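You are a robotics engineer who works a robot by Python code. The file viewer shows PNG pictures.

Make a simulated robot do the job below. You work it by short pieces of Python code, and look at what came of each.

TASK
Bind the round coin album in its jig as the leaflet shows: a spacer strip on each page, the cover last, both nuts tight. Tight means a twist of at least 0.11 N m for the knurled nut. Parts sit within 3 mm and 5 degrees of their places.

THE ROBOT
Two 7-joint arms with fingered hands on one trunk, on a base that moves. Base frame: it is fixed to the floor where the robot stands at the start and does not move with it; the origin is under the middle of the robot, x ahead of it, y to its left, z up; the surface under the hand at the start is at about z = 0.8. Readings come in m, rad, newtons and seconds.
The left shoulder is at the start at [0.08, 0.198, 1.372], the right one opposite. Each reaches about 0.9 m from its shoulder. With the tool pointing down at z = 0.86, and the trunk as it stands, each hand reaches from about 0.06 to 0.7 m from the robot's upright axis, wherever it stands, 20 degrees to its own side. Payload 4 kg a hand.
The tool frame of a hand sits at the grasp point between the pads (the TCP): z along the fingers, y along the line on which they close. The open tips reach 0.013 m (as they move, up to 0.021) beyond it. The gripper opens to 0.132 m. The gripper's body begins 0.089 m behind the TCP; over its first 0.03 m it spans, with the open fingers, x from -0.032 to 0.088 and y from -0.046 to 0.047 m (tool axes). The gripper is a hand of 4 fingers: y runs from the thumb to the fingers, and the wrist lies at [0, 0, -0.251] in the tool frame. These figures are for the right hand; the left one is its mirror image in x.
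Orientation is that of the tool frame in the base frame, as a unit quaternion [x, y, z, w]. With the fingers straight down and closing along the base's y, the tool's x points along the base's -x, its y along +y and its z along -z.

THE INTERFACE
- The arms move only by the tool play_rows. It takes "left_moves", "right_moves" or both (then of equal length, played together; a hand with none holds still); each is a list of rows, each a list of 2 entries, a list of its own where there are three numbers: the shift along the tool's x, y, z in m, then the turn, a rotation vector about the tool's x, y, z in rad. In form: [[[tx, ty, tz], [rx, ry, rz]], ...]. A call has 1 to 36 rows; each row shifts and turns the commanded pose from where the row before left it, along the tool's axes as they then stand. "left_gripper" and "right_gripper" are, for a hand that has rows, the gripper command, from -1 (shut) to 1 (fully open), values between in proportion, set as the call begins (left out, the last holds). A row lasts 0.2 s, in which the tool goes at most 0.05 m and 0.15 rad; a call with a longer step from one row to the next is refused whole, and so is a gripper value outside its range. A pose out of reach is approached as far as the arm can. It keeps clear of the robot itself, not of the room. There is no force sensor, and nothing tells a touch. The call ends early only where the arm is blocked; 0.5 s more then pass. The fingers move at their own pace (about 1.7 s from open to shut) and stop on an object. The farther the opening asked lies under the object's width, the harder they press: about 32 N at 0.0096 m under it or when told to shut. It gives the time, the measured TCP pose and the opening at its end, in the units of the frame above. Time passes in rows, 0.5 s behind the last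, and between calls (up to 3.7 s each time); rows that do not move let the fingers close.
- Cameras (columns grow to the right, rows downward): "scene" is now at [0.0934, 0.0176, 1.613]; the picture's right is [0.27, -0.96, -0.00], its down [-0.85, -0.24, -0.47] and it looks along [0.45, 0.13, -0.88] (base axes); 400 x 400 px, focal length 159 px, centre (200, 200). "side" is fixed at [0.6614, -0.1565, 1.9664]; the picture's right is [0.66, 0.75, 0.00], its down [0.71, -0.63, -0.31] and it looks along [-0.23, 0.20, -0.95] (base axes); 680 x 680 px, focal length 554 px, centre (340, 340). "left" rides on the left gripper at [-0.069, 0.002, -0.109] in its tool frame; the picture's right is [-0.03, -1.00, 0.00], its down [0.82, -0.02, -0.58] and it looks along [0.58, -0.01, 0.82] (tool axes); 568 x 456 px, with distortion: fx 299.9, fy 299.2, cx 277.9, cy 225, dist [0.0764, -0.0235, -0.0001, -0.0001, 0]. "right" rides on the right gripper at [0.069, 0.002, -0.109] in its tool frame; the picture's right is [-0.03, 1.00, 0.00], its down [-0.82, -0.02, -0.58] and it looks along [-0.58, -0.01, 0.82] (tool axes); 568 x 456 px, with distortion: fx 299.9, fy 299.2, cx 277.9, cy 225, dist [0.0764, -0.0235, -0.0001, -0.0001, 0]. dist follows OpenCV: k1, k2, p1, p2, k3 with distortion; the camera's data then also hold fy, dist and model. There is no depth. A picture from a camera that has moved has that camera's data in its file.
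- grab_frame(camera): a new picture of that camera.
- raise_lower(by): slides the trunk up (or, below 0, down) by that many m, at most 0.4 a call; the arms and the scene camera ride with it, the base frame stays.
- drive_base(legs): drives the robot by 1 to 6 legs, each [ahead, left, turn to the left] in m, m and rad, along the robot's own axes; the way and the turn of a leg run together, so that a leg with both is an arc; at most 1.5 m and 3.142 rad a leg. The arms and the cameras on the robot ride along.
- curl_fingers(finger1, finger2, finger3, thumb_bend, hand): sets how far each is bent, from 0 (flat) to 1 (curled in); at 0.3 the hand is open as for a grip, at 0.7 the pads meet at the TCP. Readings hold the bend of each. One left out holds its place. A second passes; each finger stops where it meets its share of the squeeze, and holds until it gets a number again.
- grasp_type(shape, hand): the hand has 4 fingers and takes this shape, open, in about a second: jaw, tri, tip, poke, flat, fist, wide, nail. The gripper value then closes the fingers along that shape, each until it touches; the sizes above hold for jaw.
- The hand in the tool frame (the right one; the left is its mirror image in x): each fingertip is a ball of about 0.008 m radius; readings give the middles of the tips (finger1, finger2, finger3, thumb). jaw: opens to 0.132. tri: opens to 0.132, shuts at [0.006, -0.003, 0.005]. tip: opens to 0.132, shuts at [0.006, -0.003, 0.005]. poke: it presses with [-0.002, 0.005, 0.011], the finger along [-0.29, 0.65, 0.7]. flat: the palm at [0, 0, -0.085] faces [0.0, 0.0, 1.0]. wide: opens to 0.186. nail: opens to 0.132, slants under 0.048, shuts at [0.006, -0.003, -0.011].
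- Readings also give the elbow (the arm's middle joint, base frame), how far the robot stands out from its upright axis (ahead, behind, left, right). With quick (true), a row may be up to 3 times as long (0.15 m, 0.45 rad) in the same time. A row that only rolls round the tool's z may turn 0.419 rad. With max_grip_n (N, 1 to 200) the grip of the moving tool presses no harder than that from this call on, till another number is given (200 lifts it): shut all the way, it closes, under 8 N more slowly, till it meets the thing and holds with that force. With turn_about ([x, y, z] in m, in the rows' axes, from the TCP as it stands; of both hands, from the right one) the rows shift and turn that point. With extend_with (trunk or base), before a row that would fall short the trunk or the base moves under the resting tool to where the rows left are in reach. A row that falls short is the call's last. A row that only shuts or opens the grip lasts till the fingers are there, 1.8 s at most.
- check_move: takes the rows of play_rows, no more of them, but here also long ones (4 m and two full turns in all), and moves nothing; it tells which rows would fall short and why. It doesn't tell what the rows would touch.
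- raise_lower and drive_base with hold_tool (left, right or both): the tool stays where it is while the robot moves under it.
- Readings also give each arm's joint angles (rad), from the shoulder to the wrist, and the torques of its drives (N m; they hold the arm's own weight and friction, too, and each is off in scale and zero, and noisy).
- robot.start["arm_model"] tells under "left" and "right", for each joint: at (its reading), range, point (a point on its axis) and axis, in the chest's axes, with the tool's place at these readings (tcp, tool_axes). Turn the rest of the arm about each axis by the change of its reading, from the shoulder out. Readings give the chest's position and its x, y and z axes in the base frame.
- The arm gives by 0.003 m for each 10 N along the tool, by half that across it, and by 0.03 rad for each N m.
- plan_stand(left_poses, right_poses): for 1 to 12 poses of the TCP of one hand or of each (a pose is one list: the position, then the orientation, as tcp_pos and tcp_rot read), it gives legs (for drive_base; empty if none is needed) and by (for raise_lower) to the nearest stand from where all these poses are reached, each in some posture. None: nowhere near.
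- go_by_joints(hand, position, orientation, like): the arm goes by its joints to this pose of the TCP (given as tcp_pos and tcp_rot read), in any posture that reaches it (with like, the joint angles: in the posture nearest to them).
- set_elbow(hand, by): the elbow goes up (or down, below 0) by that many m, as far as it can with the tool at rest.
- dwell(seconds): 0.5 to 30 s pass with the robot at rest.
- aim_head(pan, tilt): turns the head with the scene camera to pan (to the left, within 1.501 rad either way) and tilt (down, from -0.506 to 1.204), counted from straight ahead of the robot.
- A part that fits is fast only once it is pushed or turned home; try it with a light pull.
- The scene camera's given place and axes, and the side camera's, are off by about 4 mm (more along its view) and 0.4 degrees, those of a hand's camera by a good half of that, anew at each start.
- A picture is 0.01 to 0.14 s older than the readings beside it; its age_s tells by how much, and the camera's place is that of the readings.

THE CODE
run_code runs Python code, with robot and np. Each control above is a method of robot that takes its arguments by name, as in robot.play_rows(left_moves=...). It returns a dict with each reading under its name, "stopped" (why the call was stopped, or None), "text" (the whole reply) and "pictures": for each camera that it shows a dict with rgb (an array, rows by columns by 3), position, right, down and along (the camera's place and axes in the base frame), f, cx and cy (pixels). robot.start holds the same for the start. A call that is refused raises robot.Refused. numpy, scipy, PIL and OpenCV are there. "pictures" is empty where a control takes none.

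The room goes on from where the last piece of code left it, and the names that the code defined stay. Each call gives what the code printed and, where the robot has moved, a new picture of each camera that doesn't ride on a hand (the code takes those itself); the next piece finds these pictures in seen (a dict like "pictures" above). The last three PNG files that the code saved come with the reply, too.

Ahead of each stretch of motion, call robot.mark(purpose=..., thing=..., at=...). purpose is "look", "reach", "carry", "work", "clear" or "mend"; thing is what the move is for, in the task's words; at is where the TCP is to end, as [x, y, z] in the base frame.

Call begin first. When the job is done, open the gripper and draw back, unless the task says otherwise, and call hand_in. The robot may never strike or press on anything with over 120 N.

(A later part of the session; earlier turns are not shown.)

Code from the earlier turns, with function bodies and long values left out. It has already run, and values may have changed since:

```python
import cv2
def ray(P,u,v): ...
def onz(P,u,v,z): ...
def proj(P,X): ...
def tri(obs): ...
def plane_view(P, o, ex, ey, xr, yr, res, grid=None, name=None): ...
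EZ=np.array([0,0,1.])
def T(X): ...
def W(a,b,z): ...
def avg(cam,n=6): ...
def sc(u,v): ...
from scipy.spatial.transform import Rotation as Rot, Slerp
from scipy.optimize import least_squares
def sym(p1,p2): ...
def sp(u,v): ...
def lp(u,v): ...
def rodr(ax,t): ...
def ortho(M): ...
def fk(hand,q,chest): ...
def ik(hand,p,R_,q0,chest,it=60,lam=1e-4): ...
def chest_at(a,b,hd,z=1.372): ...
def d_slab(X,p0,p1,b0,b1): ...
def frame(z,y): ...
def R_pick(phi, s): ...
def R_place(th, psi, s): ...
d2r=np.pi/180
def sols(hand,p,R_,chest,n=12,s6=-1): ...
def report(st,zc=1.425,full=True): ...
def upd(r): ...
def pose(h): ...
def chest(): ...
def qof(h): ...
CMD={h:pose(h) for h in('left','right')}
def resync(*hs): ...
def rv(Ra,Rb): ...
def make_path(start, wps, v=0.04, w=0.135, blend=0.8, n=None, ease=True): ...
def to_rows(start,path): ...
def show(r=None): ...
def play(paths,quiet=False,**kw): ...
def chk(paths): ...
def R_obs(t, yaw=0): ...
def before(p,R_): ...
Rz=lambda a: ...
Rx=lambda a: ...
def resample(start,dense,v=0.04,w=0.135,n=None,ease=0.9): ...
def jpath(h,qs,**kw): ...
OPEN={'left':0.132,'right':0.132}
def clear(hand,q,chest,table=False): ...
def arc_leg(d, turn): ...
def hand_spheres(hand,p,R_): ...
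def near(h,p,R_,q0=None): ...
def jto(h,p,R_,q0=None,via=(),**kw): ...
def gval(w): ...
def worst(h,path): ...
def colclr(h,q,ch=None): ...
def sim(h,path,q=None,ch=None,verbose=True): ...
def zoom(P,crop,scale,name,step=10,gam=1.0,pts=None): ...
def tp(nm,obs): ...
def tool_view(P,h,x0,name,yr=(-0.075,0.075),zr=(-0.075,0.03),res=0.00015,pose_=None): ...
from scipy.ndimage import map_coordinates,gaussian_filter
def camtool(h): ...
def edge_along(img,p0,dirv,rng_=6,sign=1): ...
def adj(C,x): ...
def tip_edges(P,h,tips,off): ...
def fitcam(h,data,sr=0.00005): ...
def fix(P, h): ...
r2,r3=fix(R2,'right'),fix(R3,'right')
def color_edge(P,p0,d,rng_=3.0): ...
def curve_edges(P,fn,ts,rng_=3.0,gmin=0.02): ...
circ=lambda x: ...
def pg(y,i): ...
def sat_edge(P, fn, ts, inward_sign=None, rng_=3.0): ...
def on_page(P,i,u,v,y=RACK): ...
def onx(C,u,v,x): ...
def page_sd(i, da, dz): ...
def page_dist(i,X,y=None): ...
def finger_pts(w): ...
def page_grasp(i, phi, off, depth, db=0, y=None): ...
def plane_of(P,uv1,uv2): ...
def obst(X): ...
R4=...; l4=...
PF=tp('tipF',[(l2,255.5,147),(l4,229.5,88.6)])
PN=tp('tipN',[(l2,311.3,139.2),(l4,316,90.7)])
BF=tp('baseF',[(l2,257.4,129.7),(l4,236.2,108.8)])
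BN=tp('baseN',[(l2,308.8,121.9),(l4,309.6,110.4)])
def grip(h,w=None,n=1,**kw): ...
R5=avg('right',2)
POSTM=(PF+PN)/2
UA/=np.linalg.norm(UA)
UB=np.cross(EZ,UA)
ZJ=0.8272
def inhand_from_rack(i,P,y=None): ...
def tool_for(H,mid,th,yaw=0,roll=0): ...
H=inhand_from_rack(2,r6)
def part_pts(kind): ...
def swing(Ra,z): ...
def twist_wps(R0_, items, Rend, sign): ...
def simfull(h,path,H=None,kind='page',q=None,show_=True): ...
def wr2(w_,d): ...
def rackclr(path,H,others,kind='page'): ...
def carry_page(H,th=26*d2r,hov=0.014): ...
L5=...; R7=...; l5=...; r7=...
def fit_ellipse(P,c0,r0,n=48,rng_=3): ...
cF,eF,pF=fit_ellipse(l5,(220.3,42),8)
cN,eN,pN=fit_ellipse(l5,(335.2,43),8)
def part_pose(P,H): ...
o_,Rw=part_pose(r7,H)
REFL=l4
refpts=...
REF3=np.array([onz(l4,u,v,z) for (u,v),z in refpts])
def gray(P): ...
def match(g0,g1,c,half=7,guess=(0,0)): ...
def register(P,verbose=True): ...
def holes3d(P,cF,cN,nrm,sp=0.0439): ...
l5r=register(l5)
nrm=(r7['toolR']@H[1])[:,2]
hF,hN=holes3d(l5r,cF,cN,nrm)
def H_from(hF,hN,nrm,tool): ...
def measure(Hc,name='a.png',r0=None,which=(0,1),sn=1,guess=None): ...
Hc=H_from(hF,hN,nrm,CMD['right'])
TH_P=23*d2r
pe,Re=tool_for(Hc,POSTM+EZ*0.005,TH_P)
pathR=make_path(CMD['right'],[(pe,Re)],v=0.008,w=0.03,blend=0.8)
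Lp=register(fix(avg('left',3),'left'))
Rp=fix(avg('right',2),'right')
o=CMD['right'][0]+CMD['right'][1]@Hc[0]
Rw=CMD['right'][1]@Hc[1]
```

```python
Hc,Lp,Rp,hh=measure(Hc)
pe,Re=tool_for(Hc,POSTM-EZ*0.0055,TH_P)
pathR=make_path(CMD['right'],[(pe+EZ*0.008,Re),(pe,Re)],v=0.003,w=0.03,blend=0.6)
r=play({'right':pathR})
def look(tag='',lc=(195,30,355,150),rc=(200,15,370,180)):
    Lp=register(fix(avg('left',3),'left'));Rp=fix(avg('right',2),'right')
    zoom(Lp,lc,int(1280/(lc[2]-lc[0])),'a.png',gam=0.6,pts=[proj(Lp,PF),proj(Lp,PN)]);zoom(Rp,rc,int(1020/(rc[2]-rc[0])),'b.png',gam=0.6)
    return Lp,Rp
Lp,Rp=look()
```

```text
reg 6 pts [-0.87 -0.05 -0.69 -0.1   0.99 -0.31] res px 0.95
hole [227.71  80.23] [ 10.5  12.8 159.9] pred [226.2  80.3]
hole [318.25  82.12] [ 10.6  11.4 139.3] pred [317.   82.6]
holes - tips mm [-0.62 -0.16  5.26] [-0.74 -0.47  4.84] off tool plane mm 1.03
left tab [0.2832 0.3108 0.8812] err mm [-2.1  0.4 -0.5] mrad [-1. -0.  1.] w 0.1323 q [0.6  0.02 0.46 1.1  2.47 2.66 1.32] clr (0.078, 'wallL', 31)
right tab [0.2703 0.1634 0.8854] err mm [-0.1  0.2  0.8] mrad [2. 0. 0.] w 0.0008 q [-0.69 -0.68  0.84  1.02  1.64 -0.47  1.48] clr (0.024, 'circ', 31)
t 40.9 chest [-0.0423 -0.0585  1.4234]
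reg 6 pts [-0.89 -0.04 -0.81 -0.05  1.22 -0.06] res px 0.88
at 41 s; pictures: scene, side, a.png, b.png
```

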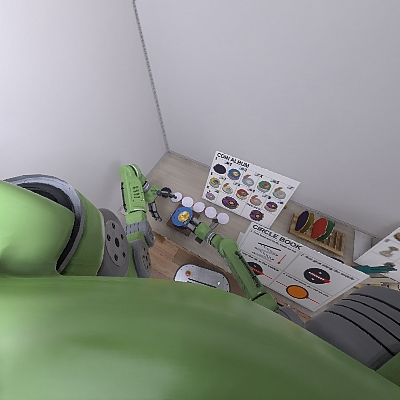

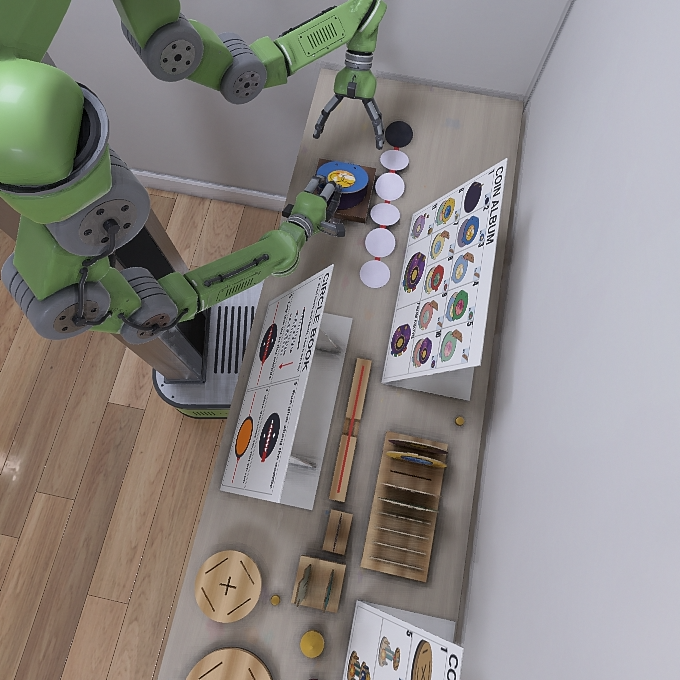

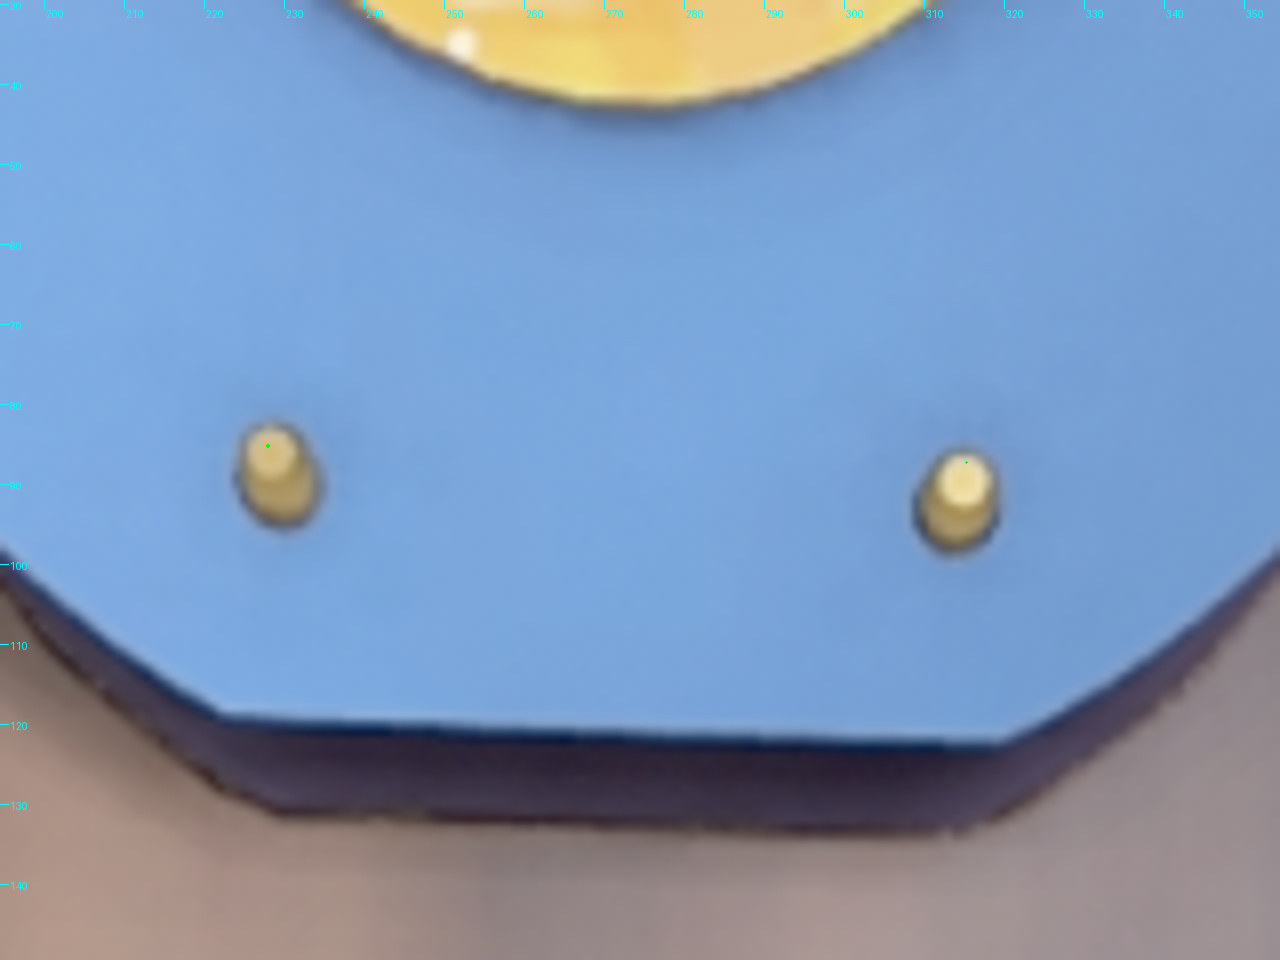

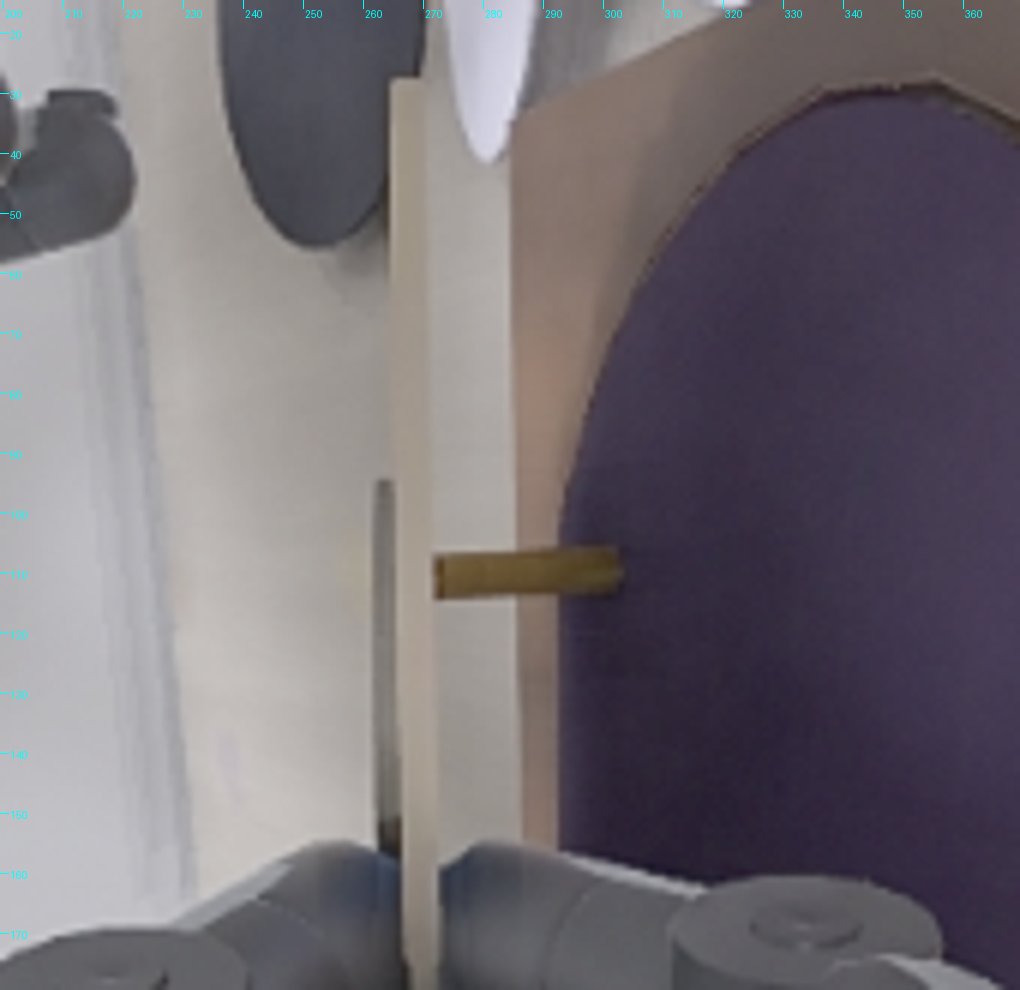

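```python
def pinch_of(c): return c[0]+c[1][:,2]*0.005
def pitch_to(c,dth): return Rot.from_rotvec(-UA*dth).as_matrix()@c
def tool_at(pin,R_): return pin-R_[:,2]*0.005,R_
def lowest(c,w):
    Pn,rr=finger_pts(w);X=c[0]+Pn@c[1].T;return (X[:,2]-rr).min()
pin=pinch_of(CMD['right']);R1_=pitch_to(CMD['right'][1],8*d2r)
tgt=tool_at(np.r_[(pin-UB*0.002)[:2],0.854],R1_);print(T(pin),lowest(tgt,0.007)-ZJ)
pathR=[CMD['right']]+make_path(CMD['right'],[tgt],v=0.006,w=0.03,blend=0.7);rows=simfull('right',pathR,None,show_=0)
r=play({'right':pathR},right_gripper=gval(0.007));OPEN['right']=0.007
Lp,Rp=look(lc=(150,0,400,170),rc=(180,0,400,290))
```

```text
[0.2715 0.1677 0.8827] 0.0021163685436738078
rows 8 min clr (0.023, 'circ', 31) part 9 col 0.062 e 0.0000 dq 0.06
left tab [0.2833 0.3105 0.8813] err mm [-2.   0.1 -0.4] mrad [-1. -0.  1.] w 0.1323 q [0.6  0.02 0.46 1.1  2.47 2.66 1.32] clr (0.078, 'wallL', 31)
right tab [0.27   0.1603 0.8576] err mm [-0.5 -1.2  1.1] mrad [ 2. -2.  3.] w 0.0062 q [-0.72 -0.72  1.01  0.83  1.37 -0.41  1.67] clr (0.031, 'circ', 31)
t 43.6 chest [-0.0422 -0.059   1.4234]
reg 6 pts [-0.97 -0.01 -0.69 -0.4   0.53 -0.57] res px 1.01
at 44 s; pictures: scene, side, a.png, b.png
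```

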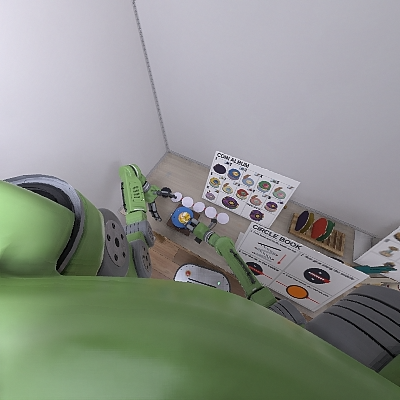

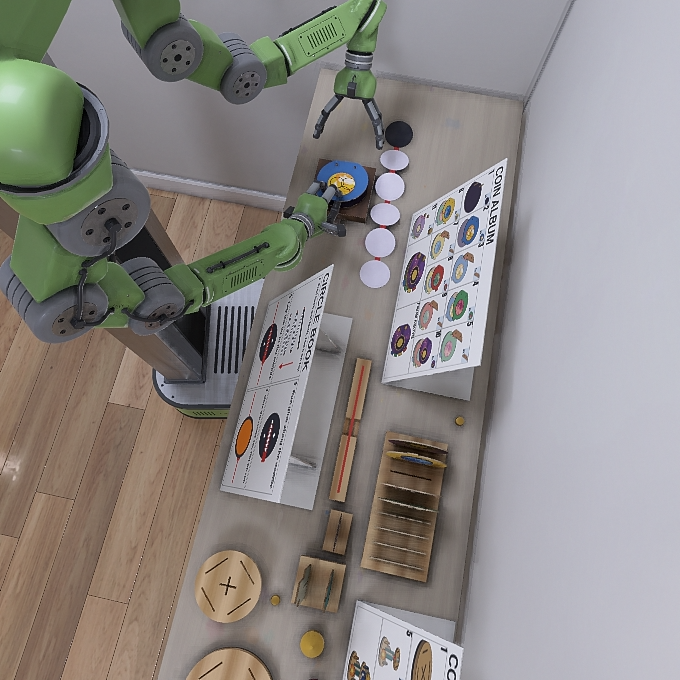

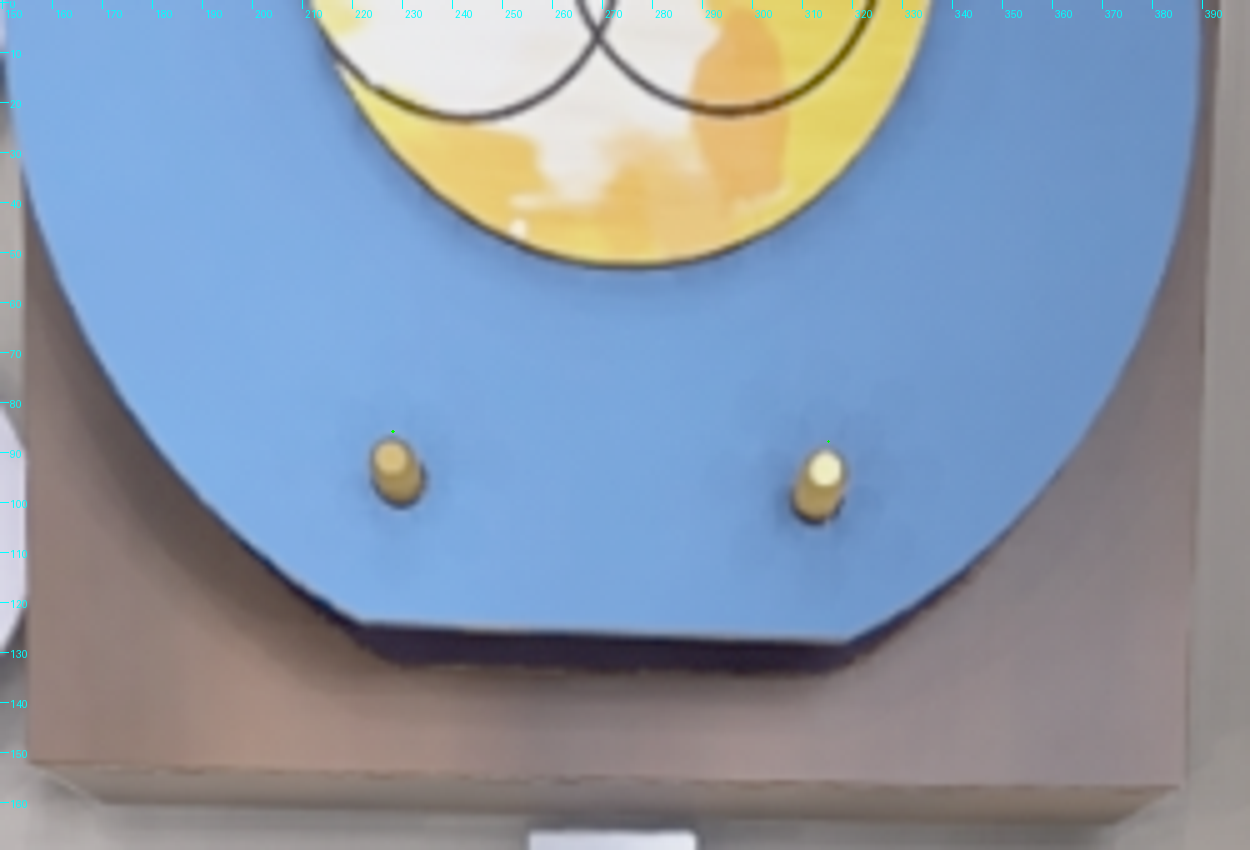

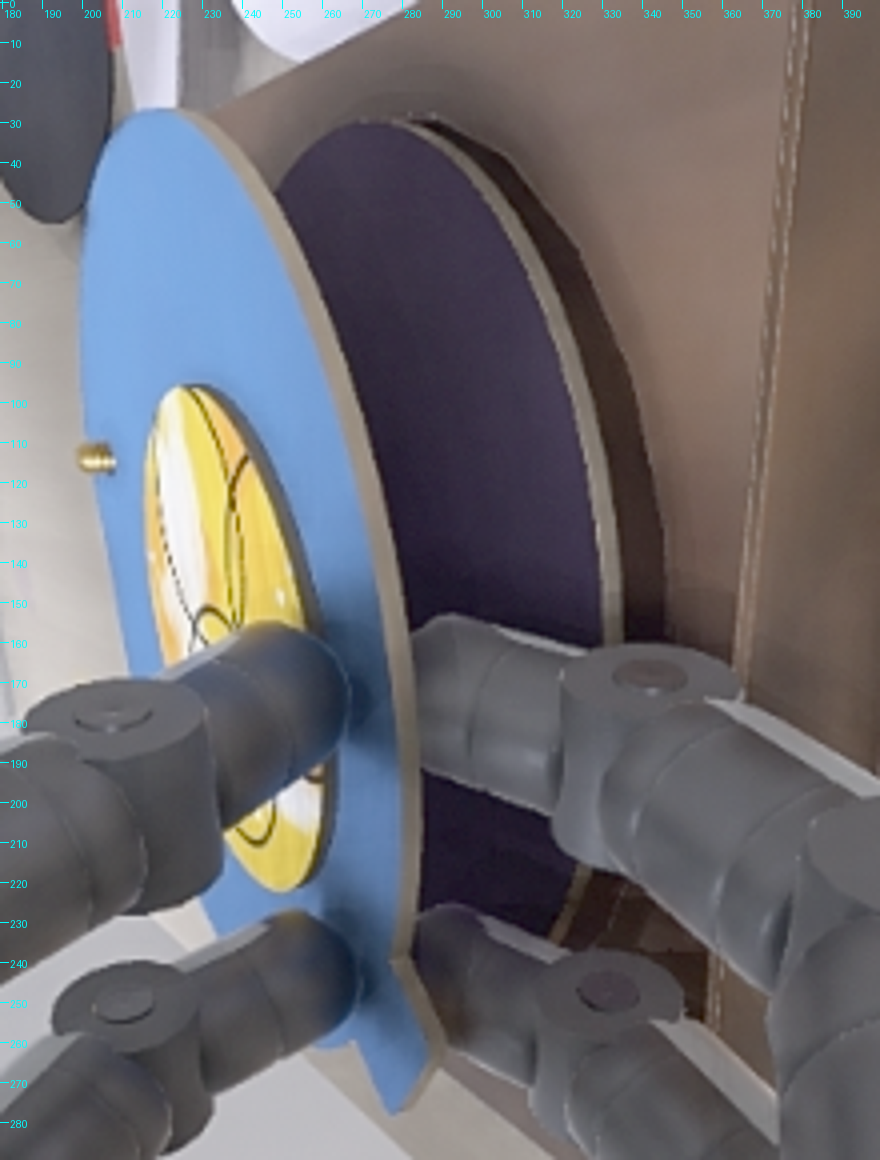

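```python
robot.mark(purpose='clear',thing='blue page',at=[float(x) for x in W(0.27,0.13,0.88)])
tgt=(CMD['right'][0]+EZ*0.0035-UB*0.003,CMD['right'][1]);print(lowest(tgt,0.014)-ZJ)
pathR=make_path(CMD['right'],[tgt],v=0.003,w=0.03,blend=0.5)
r=play({'right':pathR},right_gripper=gval(0.014));OPEN['right']=0.014
Lp,Rp=look(lc=(150,0,400,170),rc=(180,0,400,290))
```

```text
0.0033805954129031424
left tab [0.2832 0.3107 0.8812] err mm [-2.1  0.3 -0.5] mrad [-1. -0.  1.] w 0.1323 q [0.6  0.02 0.46 1.1  2.47 2.66 1.32] clr (0.078, 'wallL', 31)
right tab [0.2715 0.1585 0.8617] err mm [ 1.1 -0.   1.7] mrad [ 2. -3.  2.] w 0.0142 q [-0.71 -0.74  1.04  0.83  1.36 -0.42  1.68] clr (0.031, 'circ', 31)
t 45.1 chest [-0.0424 -0.0587  1.4234]
reg 6 pts [-0.82 -0.17 -0.45  0.16  1.26  0.05] res px 0.44
at 45 s; pictures: scene, side, a.png, b.png
```

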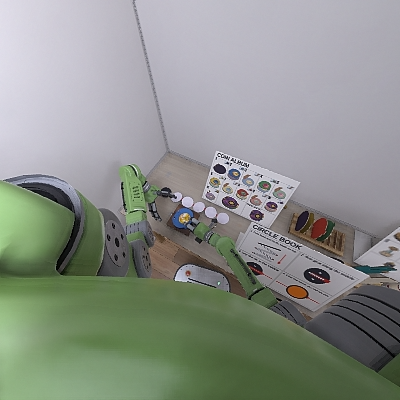

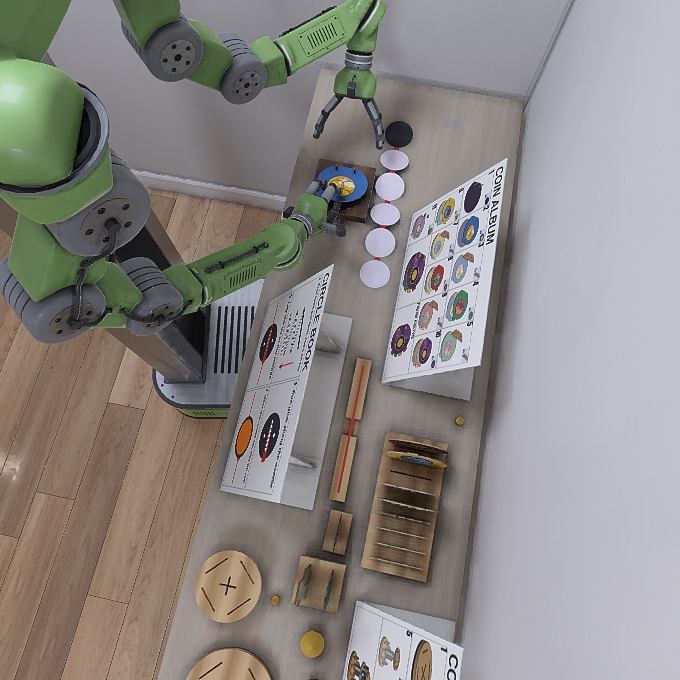

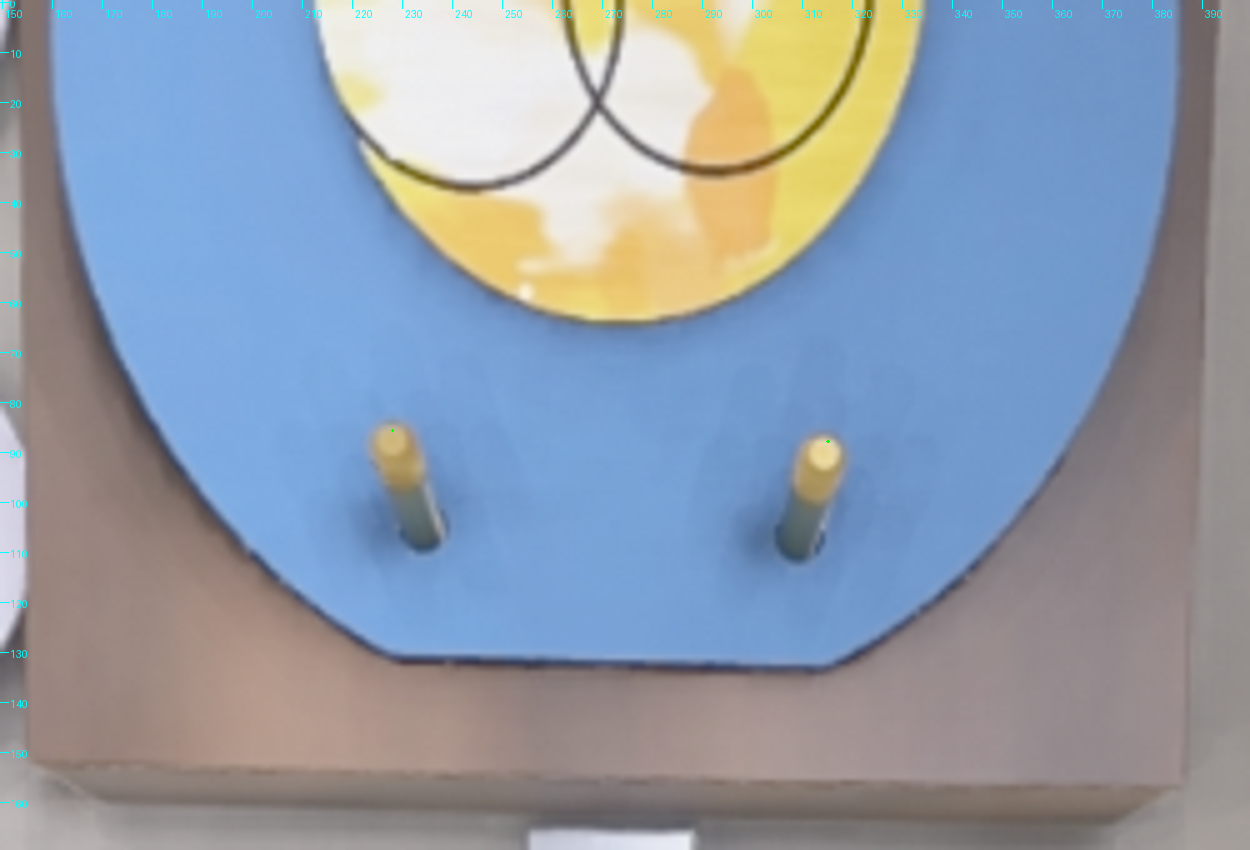

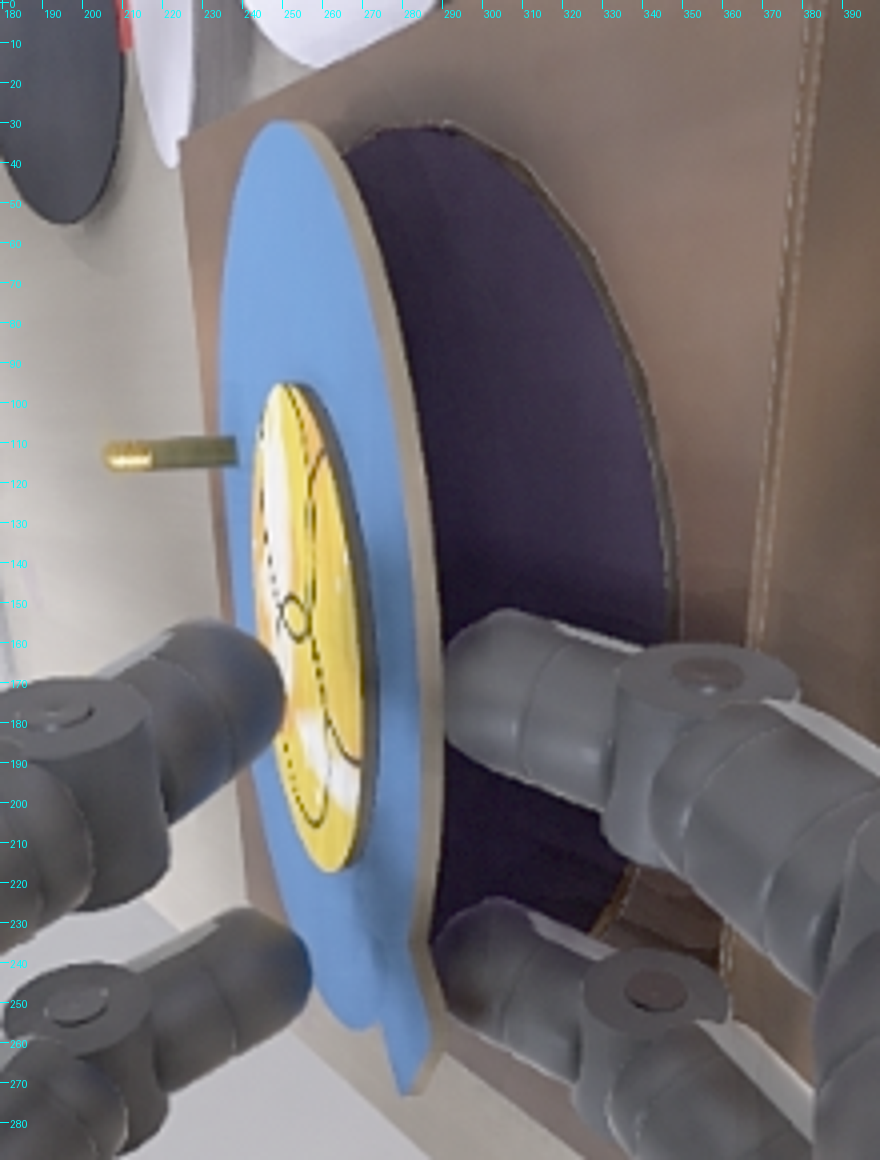

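```python
print('car foot',T(onz(r3,2,72,0.806)),T(onz(r3,68,240,0.806)))
zoom(R4,(0,30,150,230),6,'a.png',gam=0.7)
zoom(R5,(0,10,150,230),5,'b.png',gam=0.7)
for b_ in(-0.585,-0.557,-0.529,-0.501):
  for zc in(1.425,1.40,1.385):
    ch=(chest()[0]*[1,1,0]+[0,0,zc],chest()[1]);q,e=ik('right',W(0.536,b_,0.839),R_pick(0,1),[0.8,0.6,0.2,0.5,0.5,-1.5,-1.7],ch,150);print(b_,zc,round(e,4),clear('right',q,ch),np.round(q,2))
```

```text
car foot [ 0.5    -0.6624  0.806 ] [ 0.6723 -0.6662  0.806 ]
-0.585 1.425 0.0235 (0.032, 'car', 11) [ 0.86  1.14 -0.27  0.22  0.34 -1.27 -1.87]
-0.585 1.4 0.0102 (0.025, 'car', 11) [ 0.86  1.15 -0.25  0.24  0.37 -1.34 -1.85]
-0.585 1.385 0.0014 (0.021, 'car', 11) [ 0.86  1.1  -0.21  0.33  0.41 -1.44 -1.81]
-0.557 1.425 0.0068 (0.052, 'car', 11) [ 0.82  1.12 -0.26  0.23  0.35 -1.27 -1.83]
-0.557 1.4 0.0001 (0.049, 'car', 11) [ 0.82  0.84  0.07  0.36  0.44 -1.51 -1.74]
-0.557 1.385 0.0 (0.042, 'circ', 26) [ 0.82  0.75  0.18  0.42  0.48 -1.61 -1.7 ]
-0.529 1.425 0.0 (0.061, 'circ', 27) [ 0.77  0.78  0.08  0.38  0.43 -1.47 -1.71]
-0.529 1.4 0.0001 (0.038, 'circ', 26) [ 0.77  0.65  0.24  0.47  0.49 -1.63 -1.65]
-0.529 1.385 0.0002 (0.026, 'circ', 26) [ 0.77  0.6   0.31  0.51  0.52 -1.7  -1.62]
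-0.501 1.425 0.0001 (0.046, 'circ', 27) [ 0.73  0.61  0.22  0.49  0.46 -1.57 -1.63]
-0.501 1.4 0.0 (0.026, 'circ', 26) [ 0.73  0.53  0.34  0.55  0.52 -1.7  -1.58]
-0.501 1.385 0.0 (0.015, 'circ', 26) [ 0.73  0.49  0.4   0.58  0.55 -1.76 -1.55]
at 45 s; pictures: a.png, b.png
```

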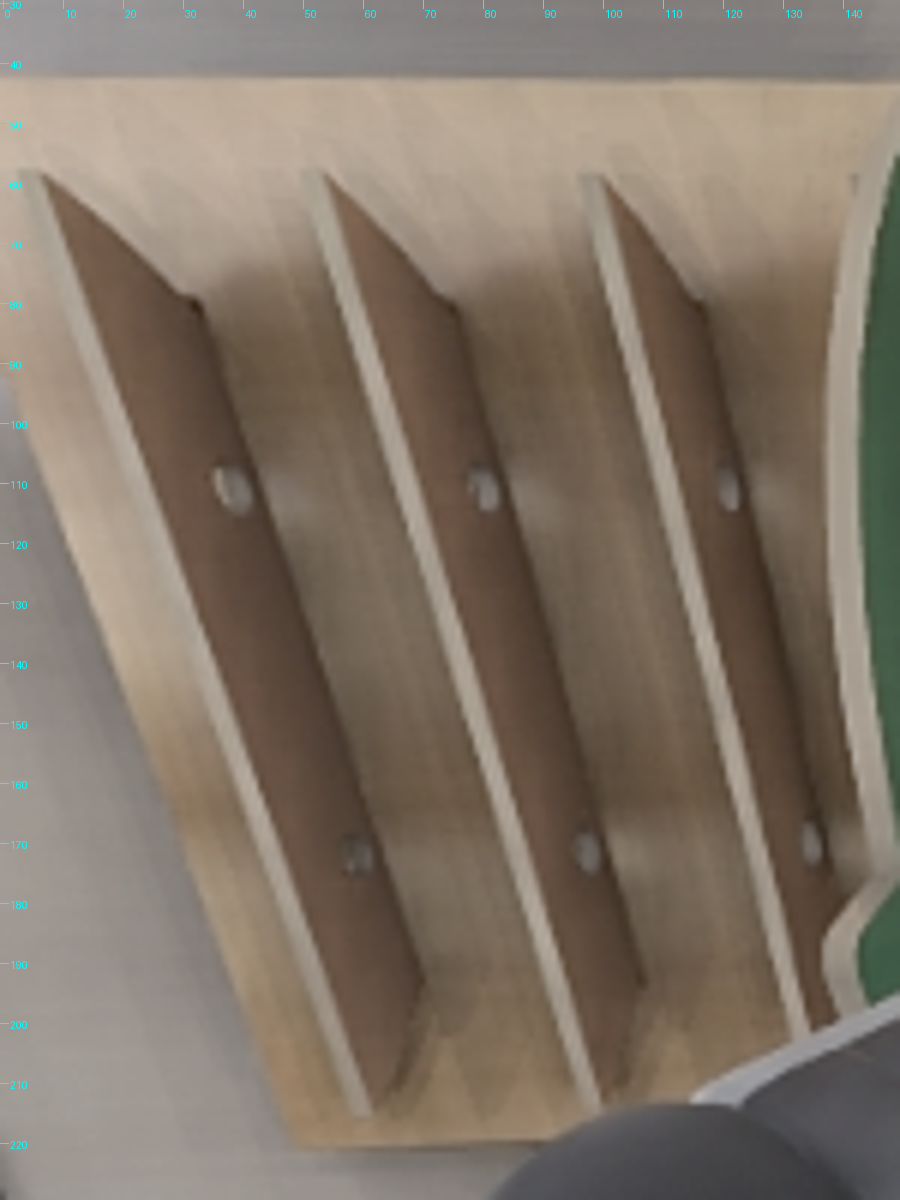

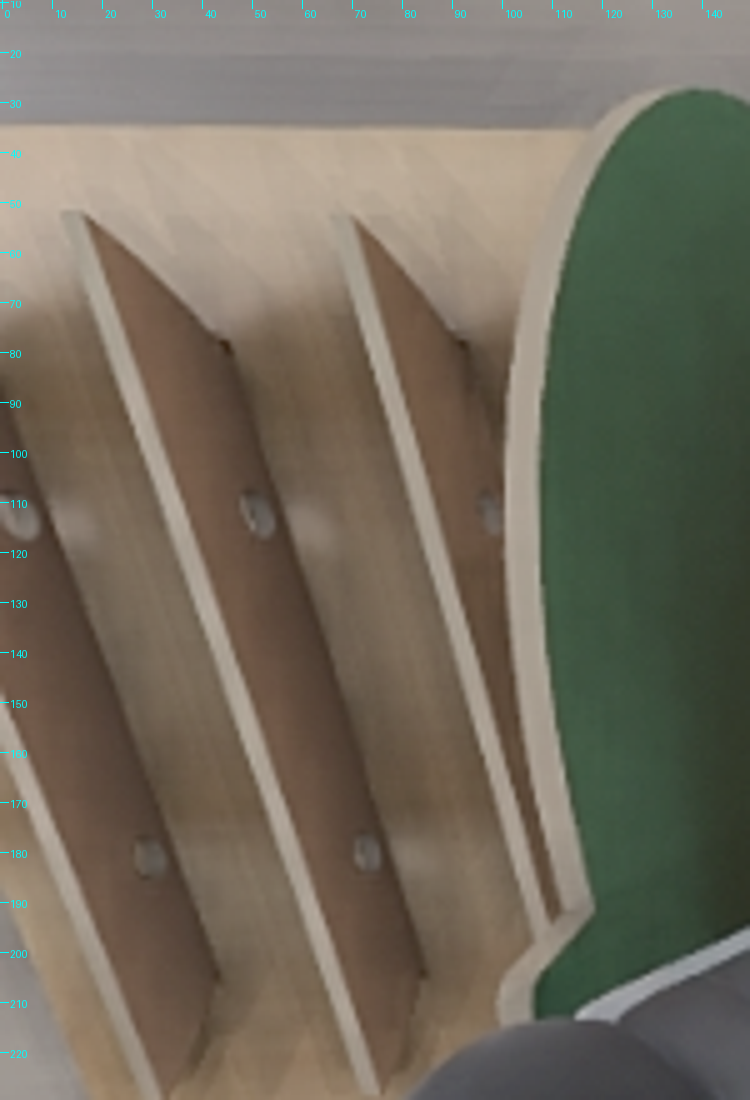

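```python
def withdraw_wps():
    pin=pinch_of(CMD['right']);R1_=pitch_to(CMD['right'][1],7*d2r)
    a=tool_at(pin-UB*0.033+EZ*0.001,R1_);b=tool_at(pin-UB*0.034+EZ*0.05,R1_)
    return [a+(0.012,),b+(0.03,)]
def back_to_rack(first,pe,Re,sign):
    R0_=first[-1][1];a1=T(pe)
    items=[wr2((0.30,-0.055,1.17),(0.12,0.76,-0.62))+(0.25,),wr2((0.455,-0.13,1.235),(-0.08,0.52,-0.84))+(0.55,),wr2((0.51,-0.27,1.28),(-0.12,0.25,-0.96))+(0.8,),
           (W(a1[0]-0.01,a1[1]+0.04,1.0),Re[:,2],1.0)]
    wps,tw=twist_wps(R0_,items,Re,sign)
    return make_path(CMD['right'],first+wps+[(pe+EZ*0.05,Re,0.04),(pe,Re,0.03)],v=0.045,w=0.143,blend=0.9)
nS=W(0.0156,1,0.03);Rs=frame(-EZ+nS*0.03,nS)
pathR=back_to_rack(withdraw_wps(),W(0.536,-0.587,0.895),Rs,-1);rows=simfull('right',pathR,None,show_=3)
r=chk({'right':pathR+[(W(0.536,-0.587,0.838),Rs)]})
```

```text
0 [0.27  0.156 0.86 ] (0.031, 'circ', 31) part 9 0 col 0.063 e 0.000 dq 0.02 [-0.71 -0.75  1.05  0.82  1.34 -0.41  1.7 ]
3 [0.271 0.13  0.869] (0.037, 'circ', 31) part 9 0 col 0.061 e 0.000 dq 0.10 [-0.68 -0.93  1.31  0.75  1.12 -0.46  1.88]
6 [0.284 0.128 0.932] (0.052, 'circ', 31) part 9 0 col 0.058 e 0.000 dq 0.09 [-0.61 -1.11  1.54  0.83  0.99 -0.64  1.93]
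9 [0.316 0.135 0.987] (0.048, 'circ', 31) part 9 0 col 0.057 e 0.000 dq 0.10 [-0.5  -1.06  1.59  0.91  1.   -0.95  1.68]
12 [0.354 0.107 1.015] (0.046, 'circ', 2) part 9 0 col 0.05 e 0.000 dq 0.15 [-0.33 -0.91  1.62  0.87  1.11 -1.35  1.38]
15 [0.398 0.05  1.019] (0.052, 'circ', 2) part 9 0 col 0.024 e 0.000 dq 0.12 [-0.15 -0.68  1.61  0.73  1.21 -1.76  1.09]
18 [ 0.438 -0.018  1.024] (0.062, 'circ', 11) part 9 0 col 0.017 e 0.000 dq 0.11 [-0.02 -0.47  1.57  0.63  1.24 -2.07  0.79]
21 [ 0.462 -0.123  1.032] (0.076, 'circ', 18) part 9 0 col 0.02 e 0.000 dq 0.12 [ 0.16 -0.34  1.54  0.57  1.3  -2.39  0.43]
24 [ 0.483 -0.236  1.035] (0.066, 'alb', 12) part 9 0 col 0.036 e 0.000 dq 0.14 [ 0.34 -0.2   1.42  0.61  1.29 -2.59  0.01]
27 [ 0.501 -0.366  1.021] (0.099, 'circ', 5) part 9 0 col 0.074 e 0.000 dq 0.17 [ 0.56  0.03  1.1   0.73  1.19 -2.62 -0.47]
30 [ 0.519 -0.496  1.005] (0.086, 'circ', 24) part 9 0 col 0.13 e 0.000 dq 0.21 [ 0.76  0.38  0.63  0.83  0.97 -2.43 -1.07]
33 [ 0.534 -0.58   0.943] (0.041, 'car', 10) part 9 0 col 0.183 e 0.000 dq 0.19 [ 0.86  0.78  0.14  0.66  0.65 -1.94 -1.58]
36 [ 0.536 -0.587  0.895] (0.022, 'car', 10) part 9 0 col 0.21 e 0.000 dq 0.06 [ 0.87  1.05 -0.14  0.39  0.49 -1.56 -1.76]
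rows 37 min clr (0.022, 'car', 10) part 9 col 0.016 e 0.0002 dq 0.21
right hand would fall short: row 19 (row 19: the arm is stretched; short by 0.051 m and 0.0 rad; the last pose is in reach with the trunk moved by -0.05 m; with extend_with the robot looks for a place from which the rows are in reach)
right fingertips at the last pose, as now bent (base frame): [[0.758, -0.144, 0.834], [0.788, -0.124, 0.834], [0.806, -0.148, 0.833], [0.776, -0.17, 0.833]]
at 45 s; pictures: scene, side
```

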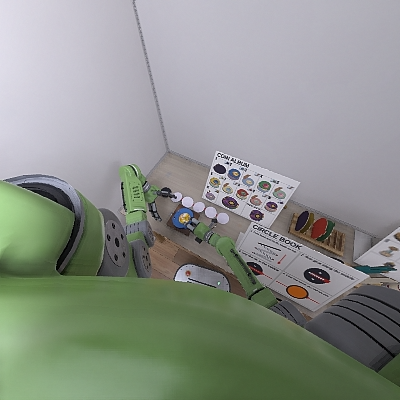

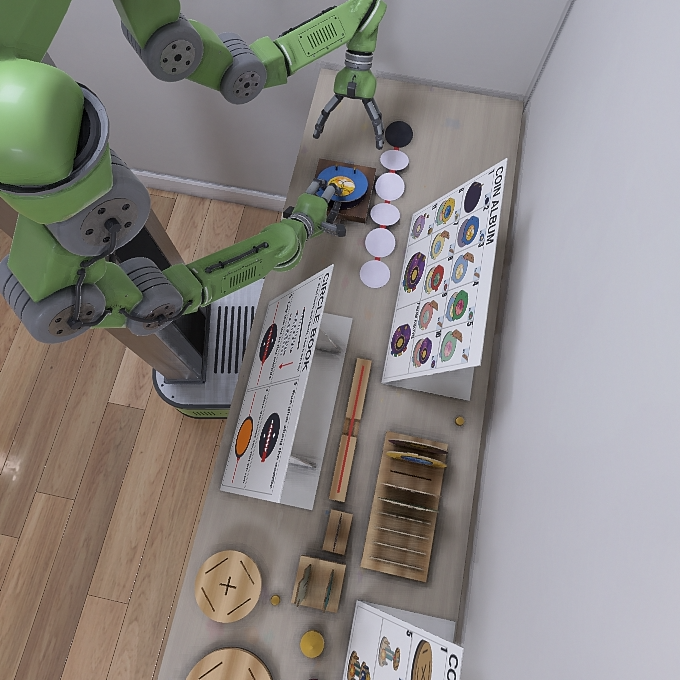

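```python
pathR=back_to_rack(withdraw_wps(),W(0.536,-0.587,0.905),Rs,-1);rows=simfull('right',pathR,None,show_=0)
r=chk({'right':pathR})
if r['text'].startswith('every'):
    r=play({'right':pathR[:7]},quiet=True)
    robot.mark(purpose='reach',thing='spacer strip 1',at=[float(x) for x in W(0.536,-0.587,0.839)])
    if not r['stopped']: r=play({'right':pathR[7:]},right_gripper=gval(0.0085));OPEN['right']=0.0085
    Lp=register(fix(avg('left',3),'left'));r8=fix(avg('right',3),'right')
    zoom(Lp,(150,0,400,170),5,'a.png',gam=0.6,pts=[proj(Lp,PF),proj(Lp,PN)]);zoom(r8,(200,0,460,300),4,'b.png',gam=0.7)
```

```text
rows 37 min clr (0.024, 'car', 10) part 9 col 0.016 e 0.0002 dq 0.21
every row is in reach
right fingertips at the last pose, as now bent (base frame): [[0.758, -0.144, 0.901], [0.788, -0.124, 0.901], [0.806, -0.148, 0.9], [0.776, -0.17, 0.9]]
left tab [0.2856 0.3109 0.8827] err mm [0.3 0.5 1. ] mrad [-1.  1.  1.] w 0.1323 q [ 0.6  -0.01  0.51  1.09  2.46  2.66  1.32] clr (0.079, 'wallL', 31)
right tab [ 0.5397 -0.5861  0.9061] err mm [3.7 0.9 1.1] mrad [-2.  0. -0.] w 0.0075 q [ 0.87  0.88  0.06  0.47  0.55 -1.72 -1.7 ] clr (0.024, 'car', 10)
t 53.8 chest [-0.0413 -0.0605  1.4207]
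reg 6 pts [-0.67  0.01  0.   -0.01  0.91  2.32] res px 0.36
at 54 s; pictures: scene, side, a.png, b.png
```

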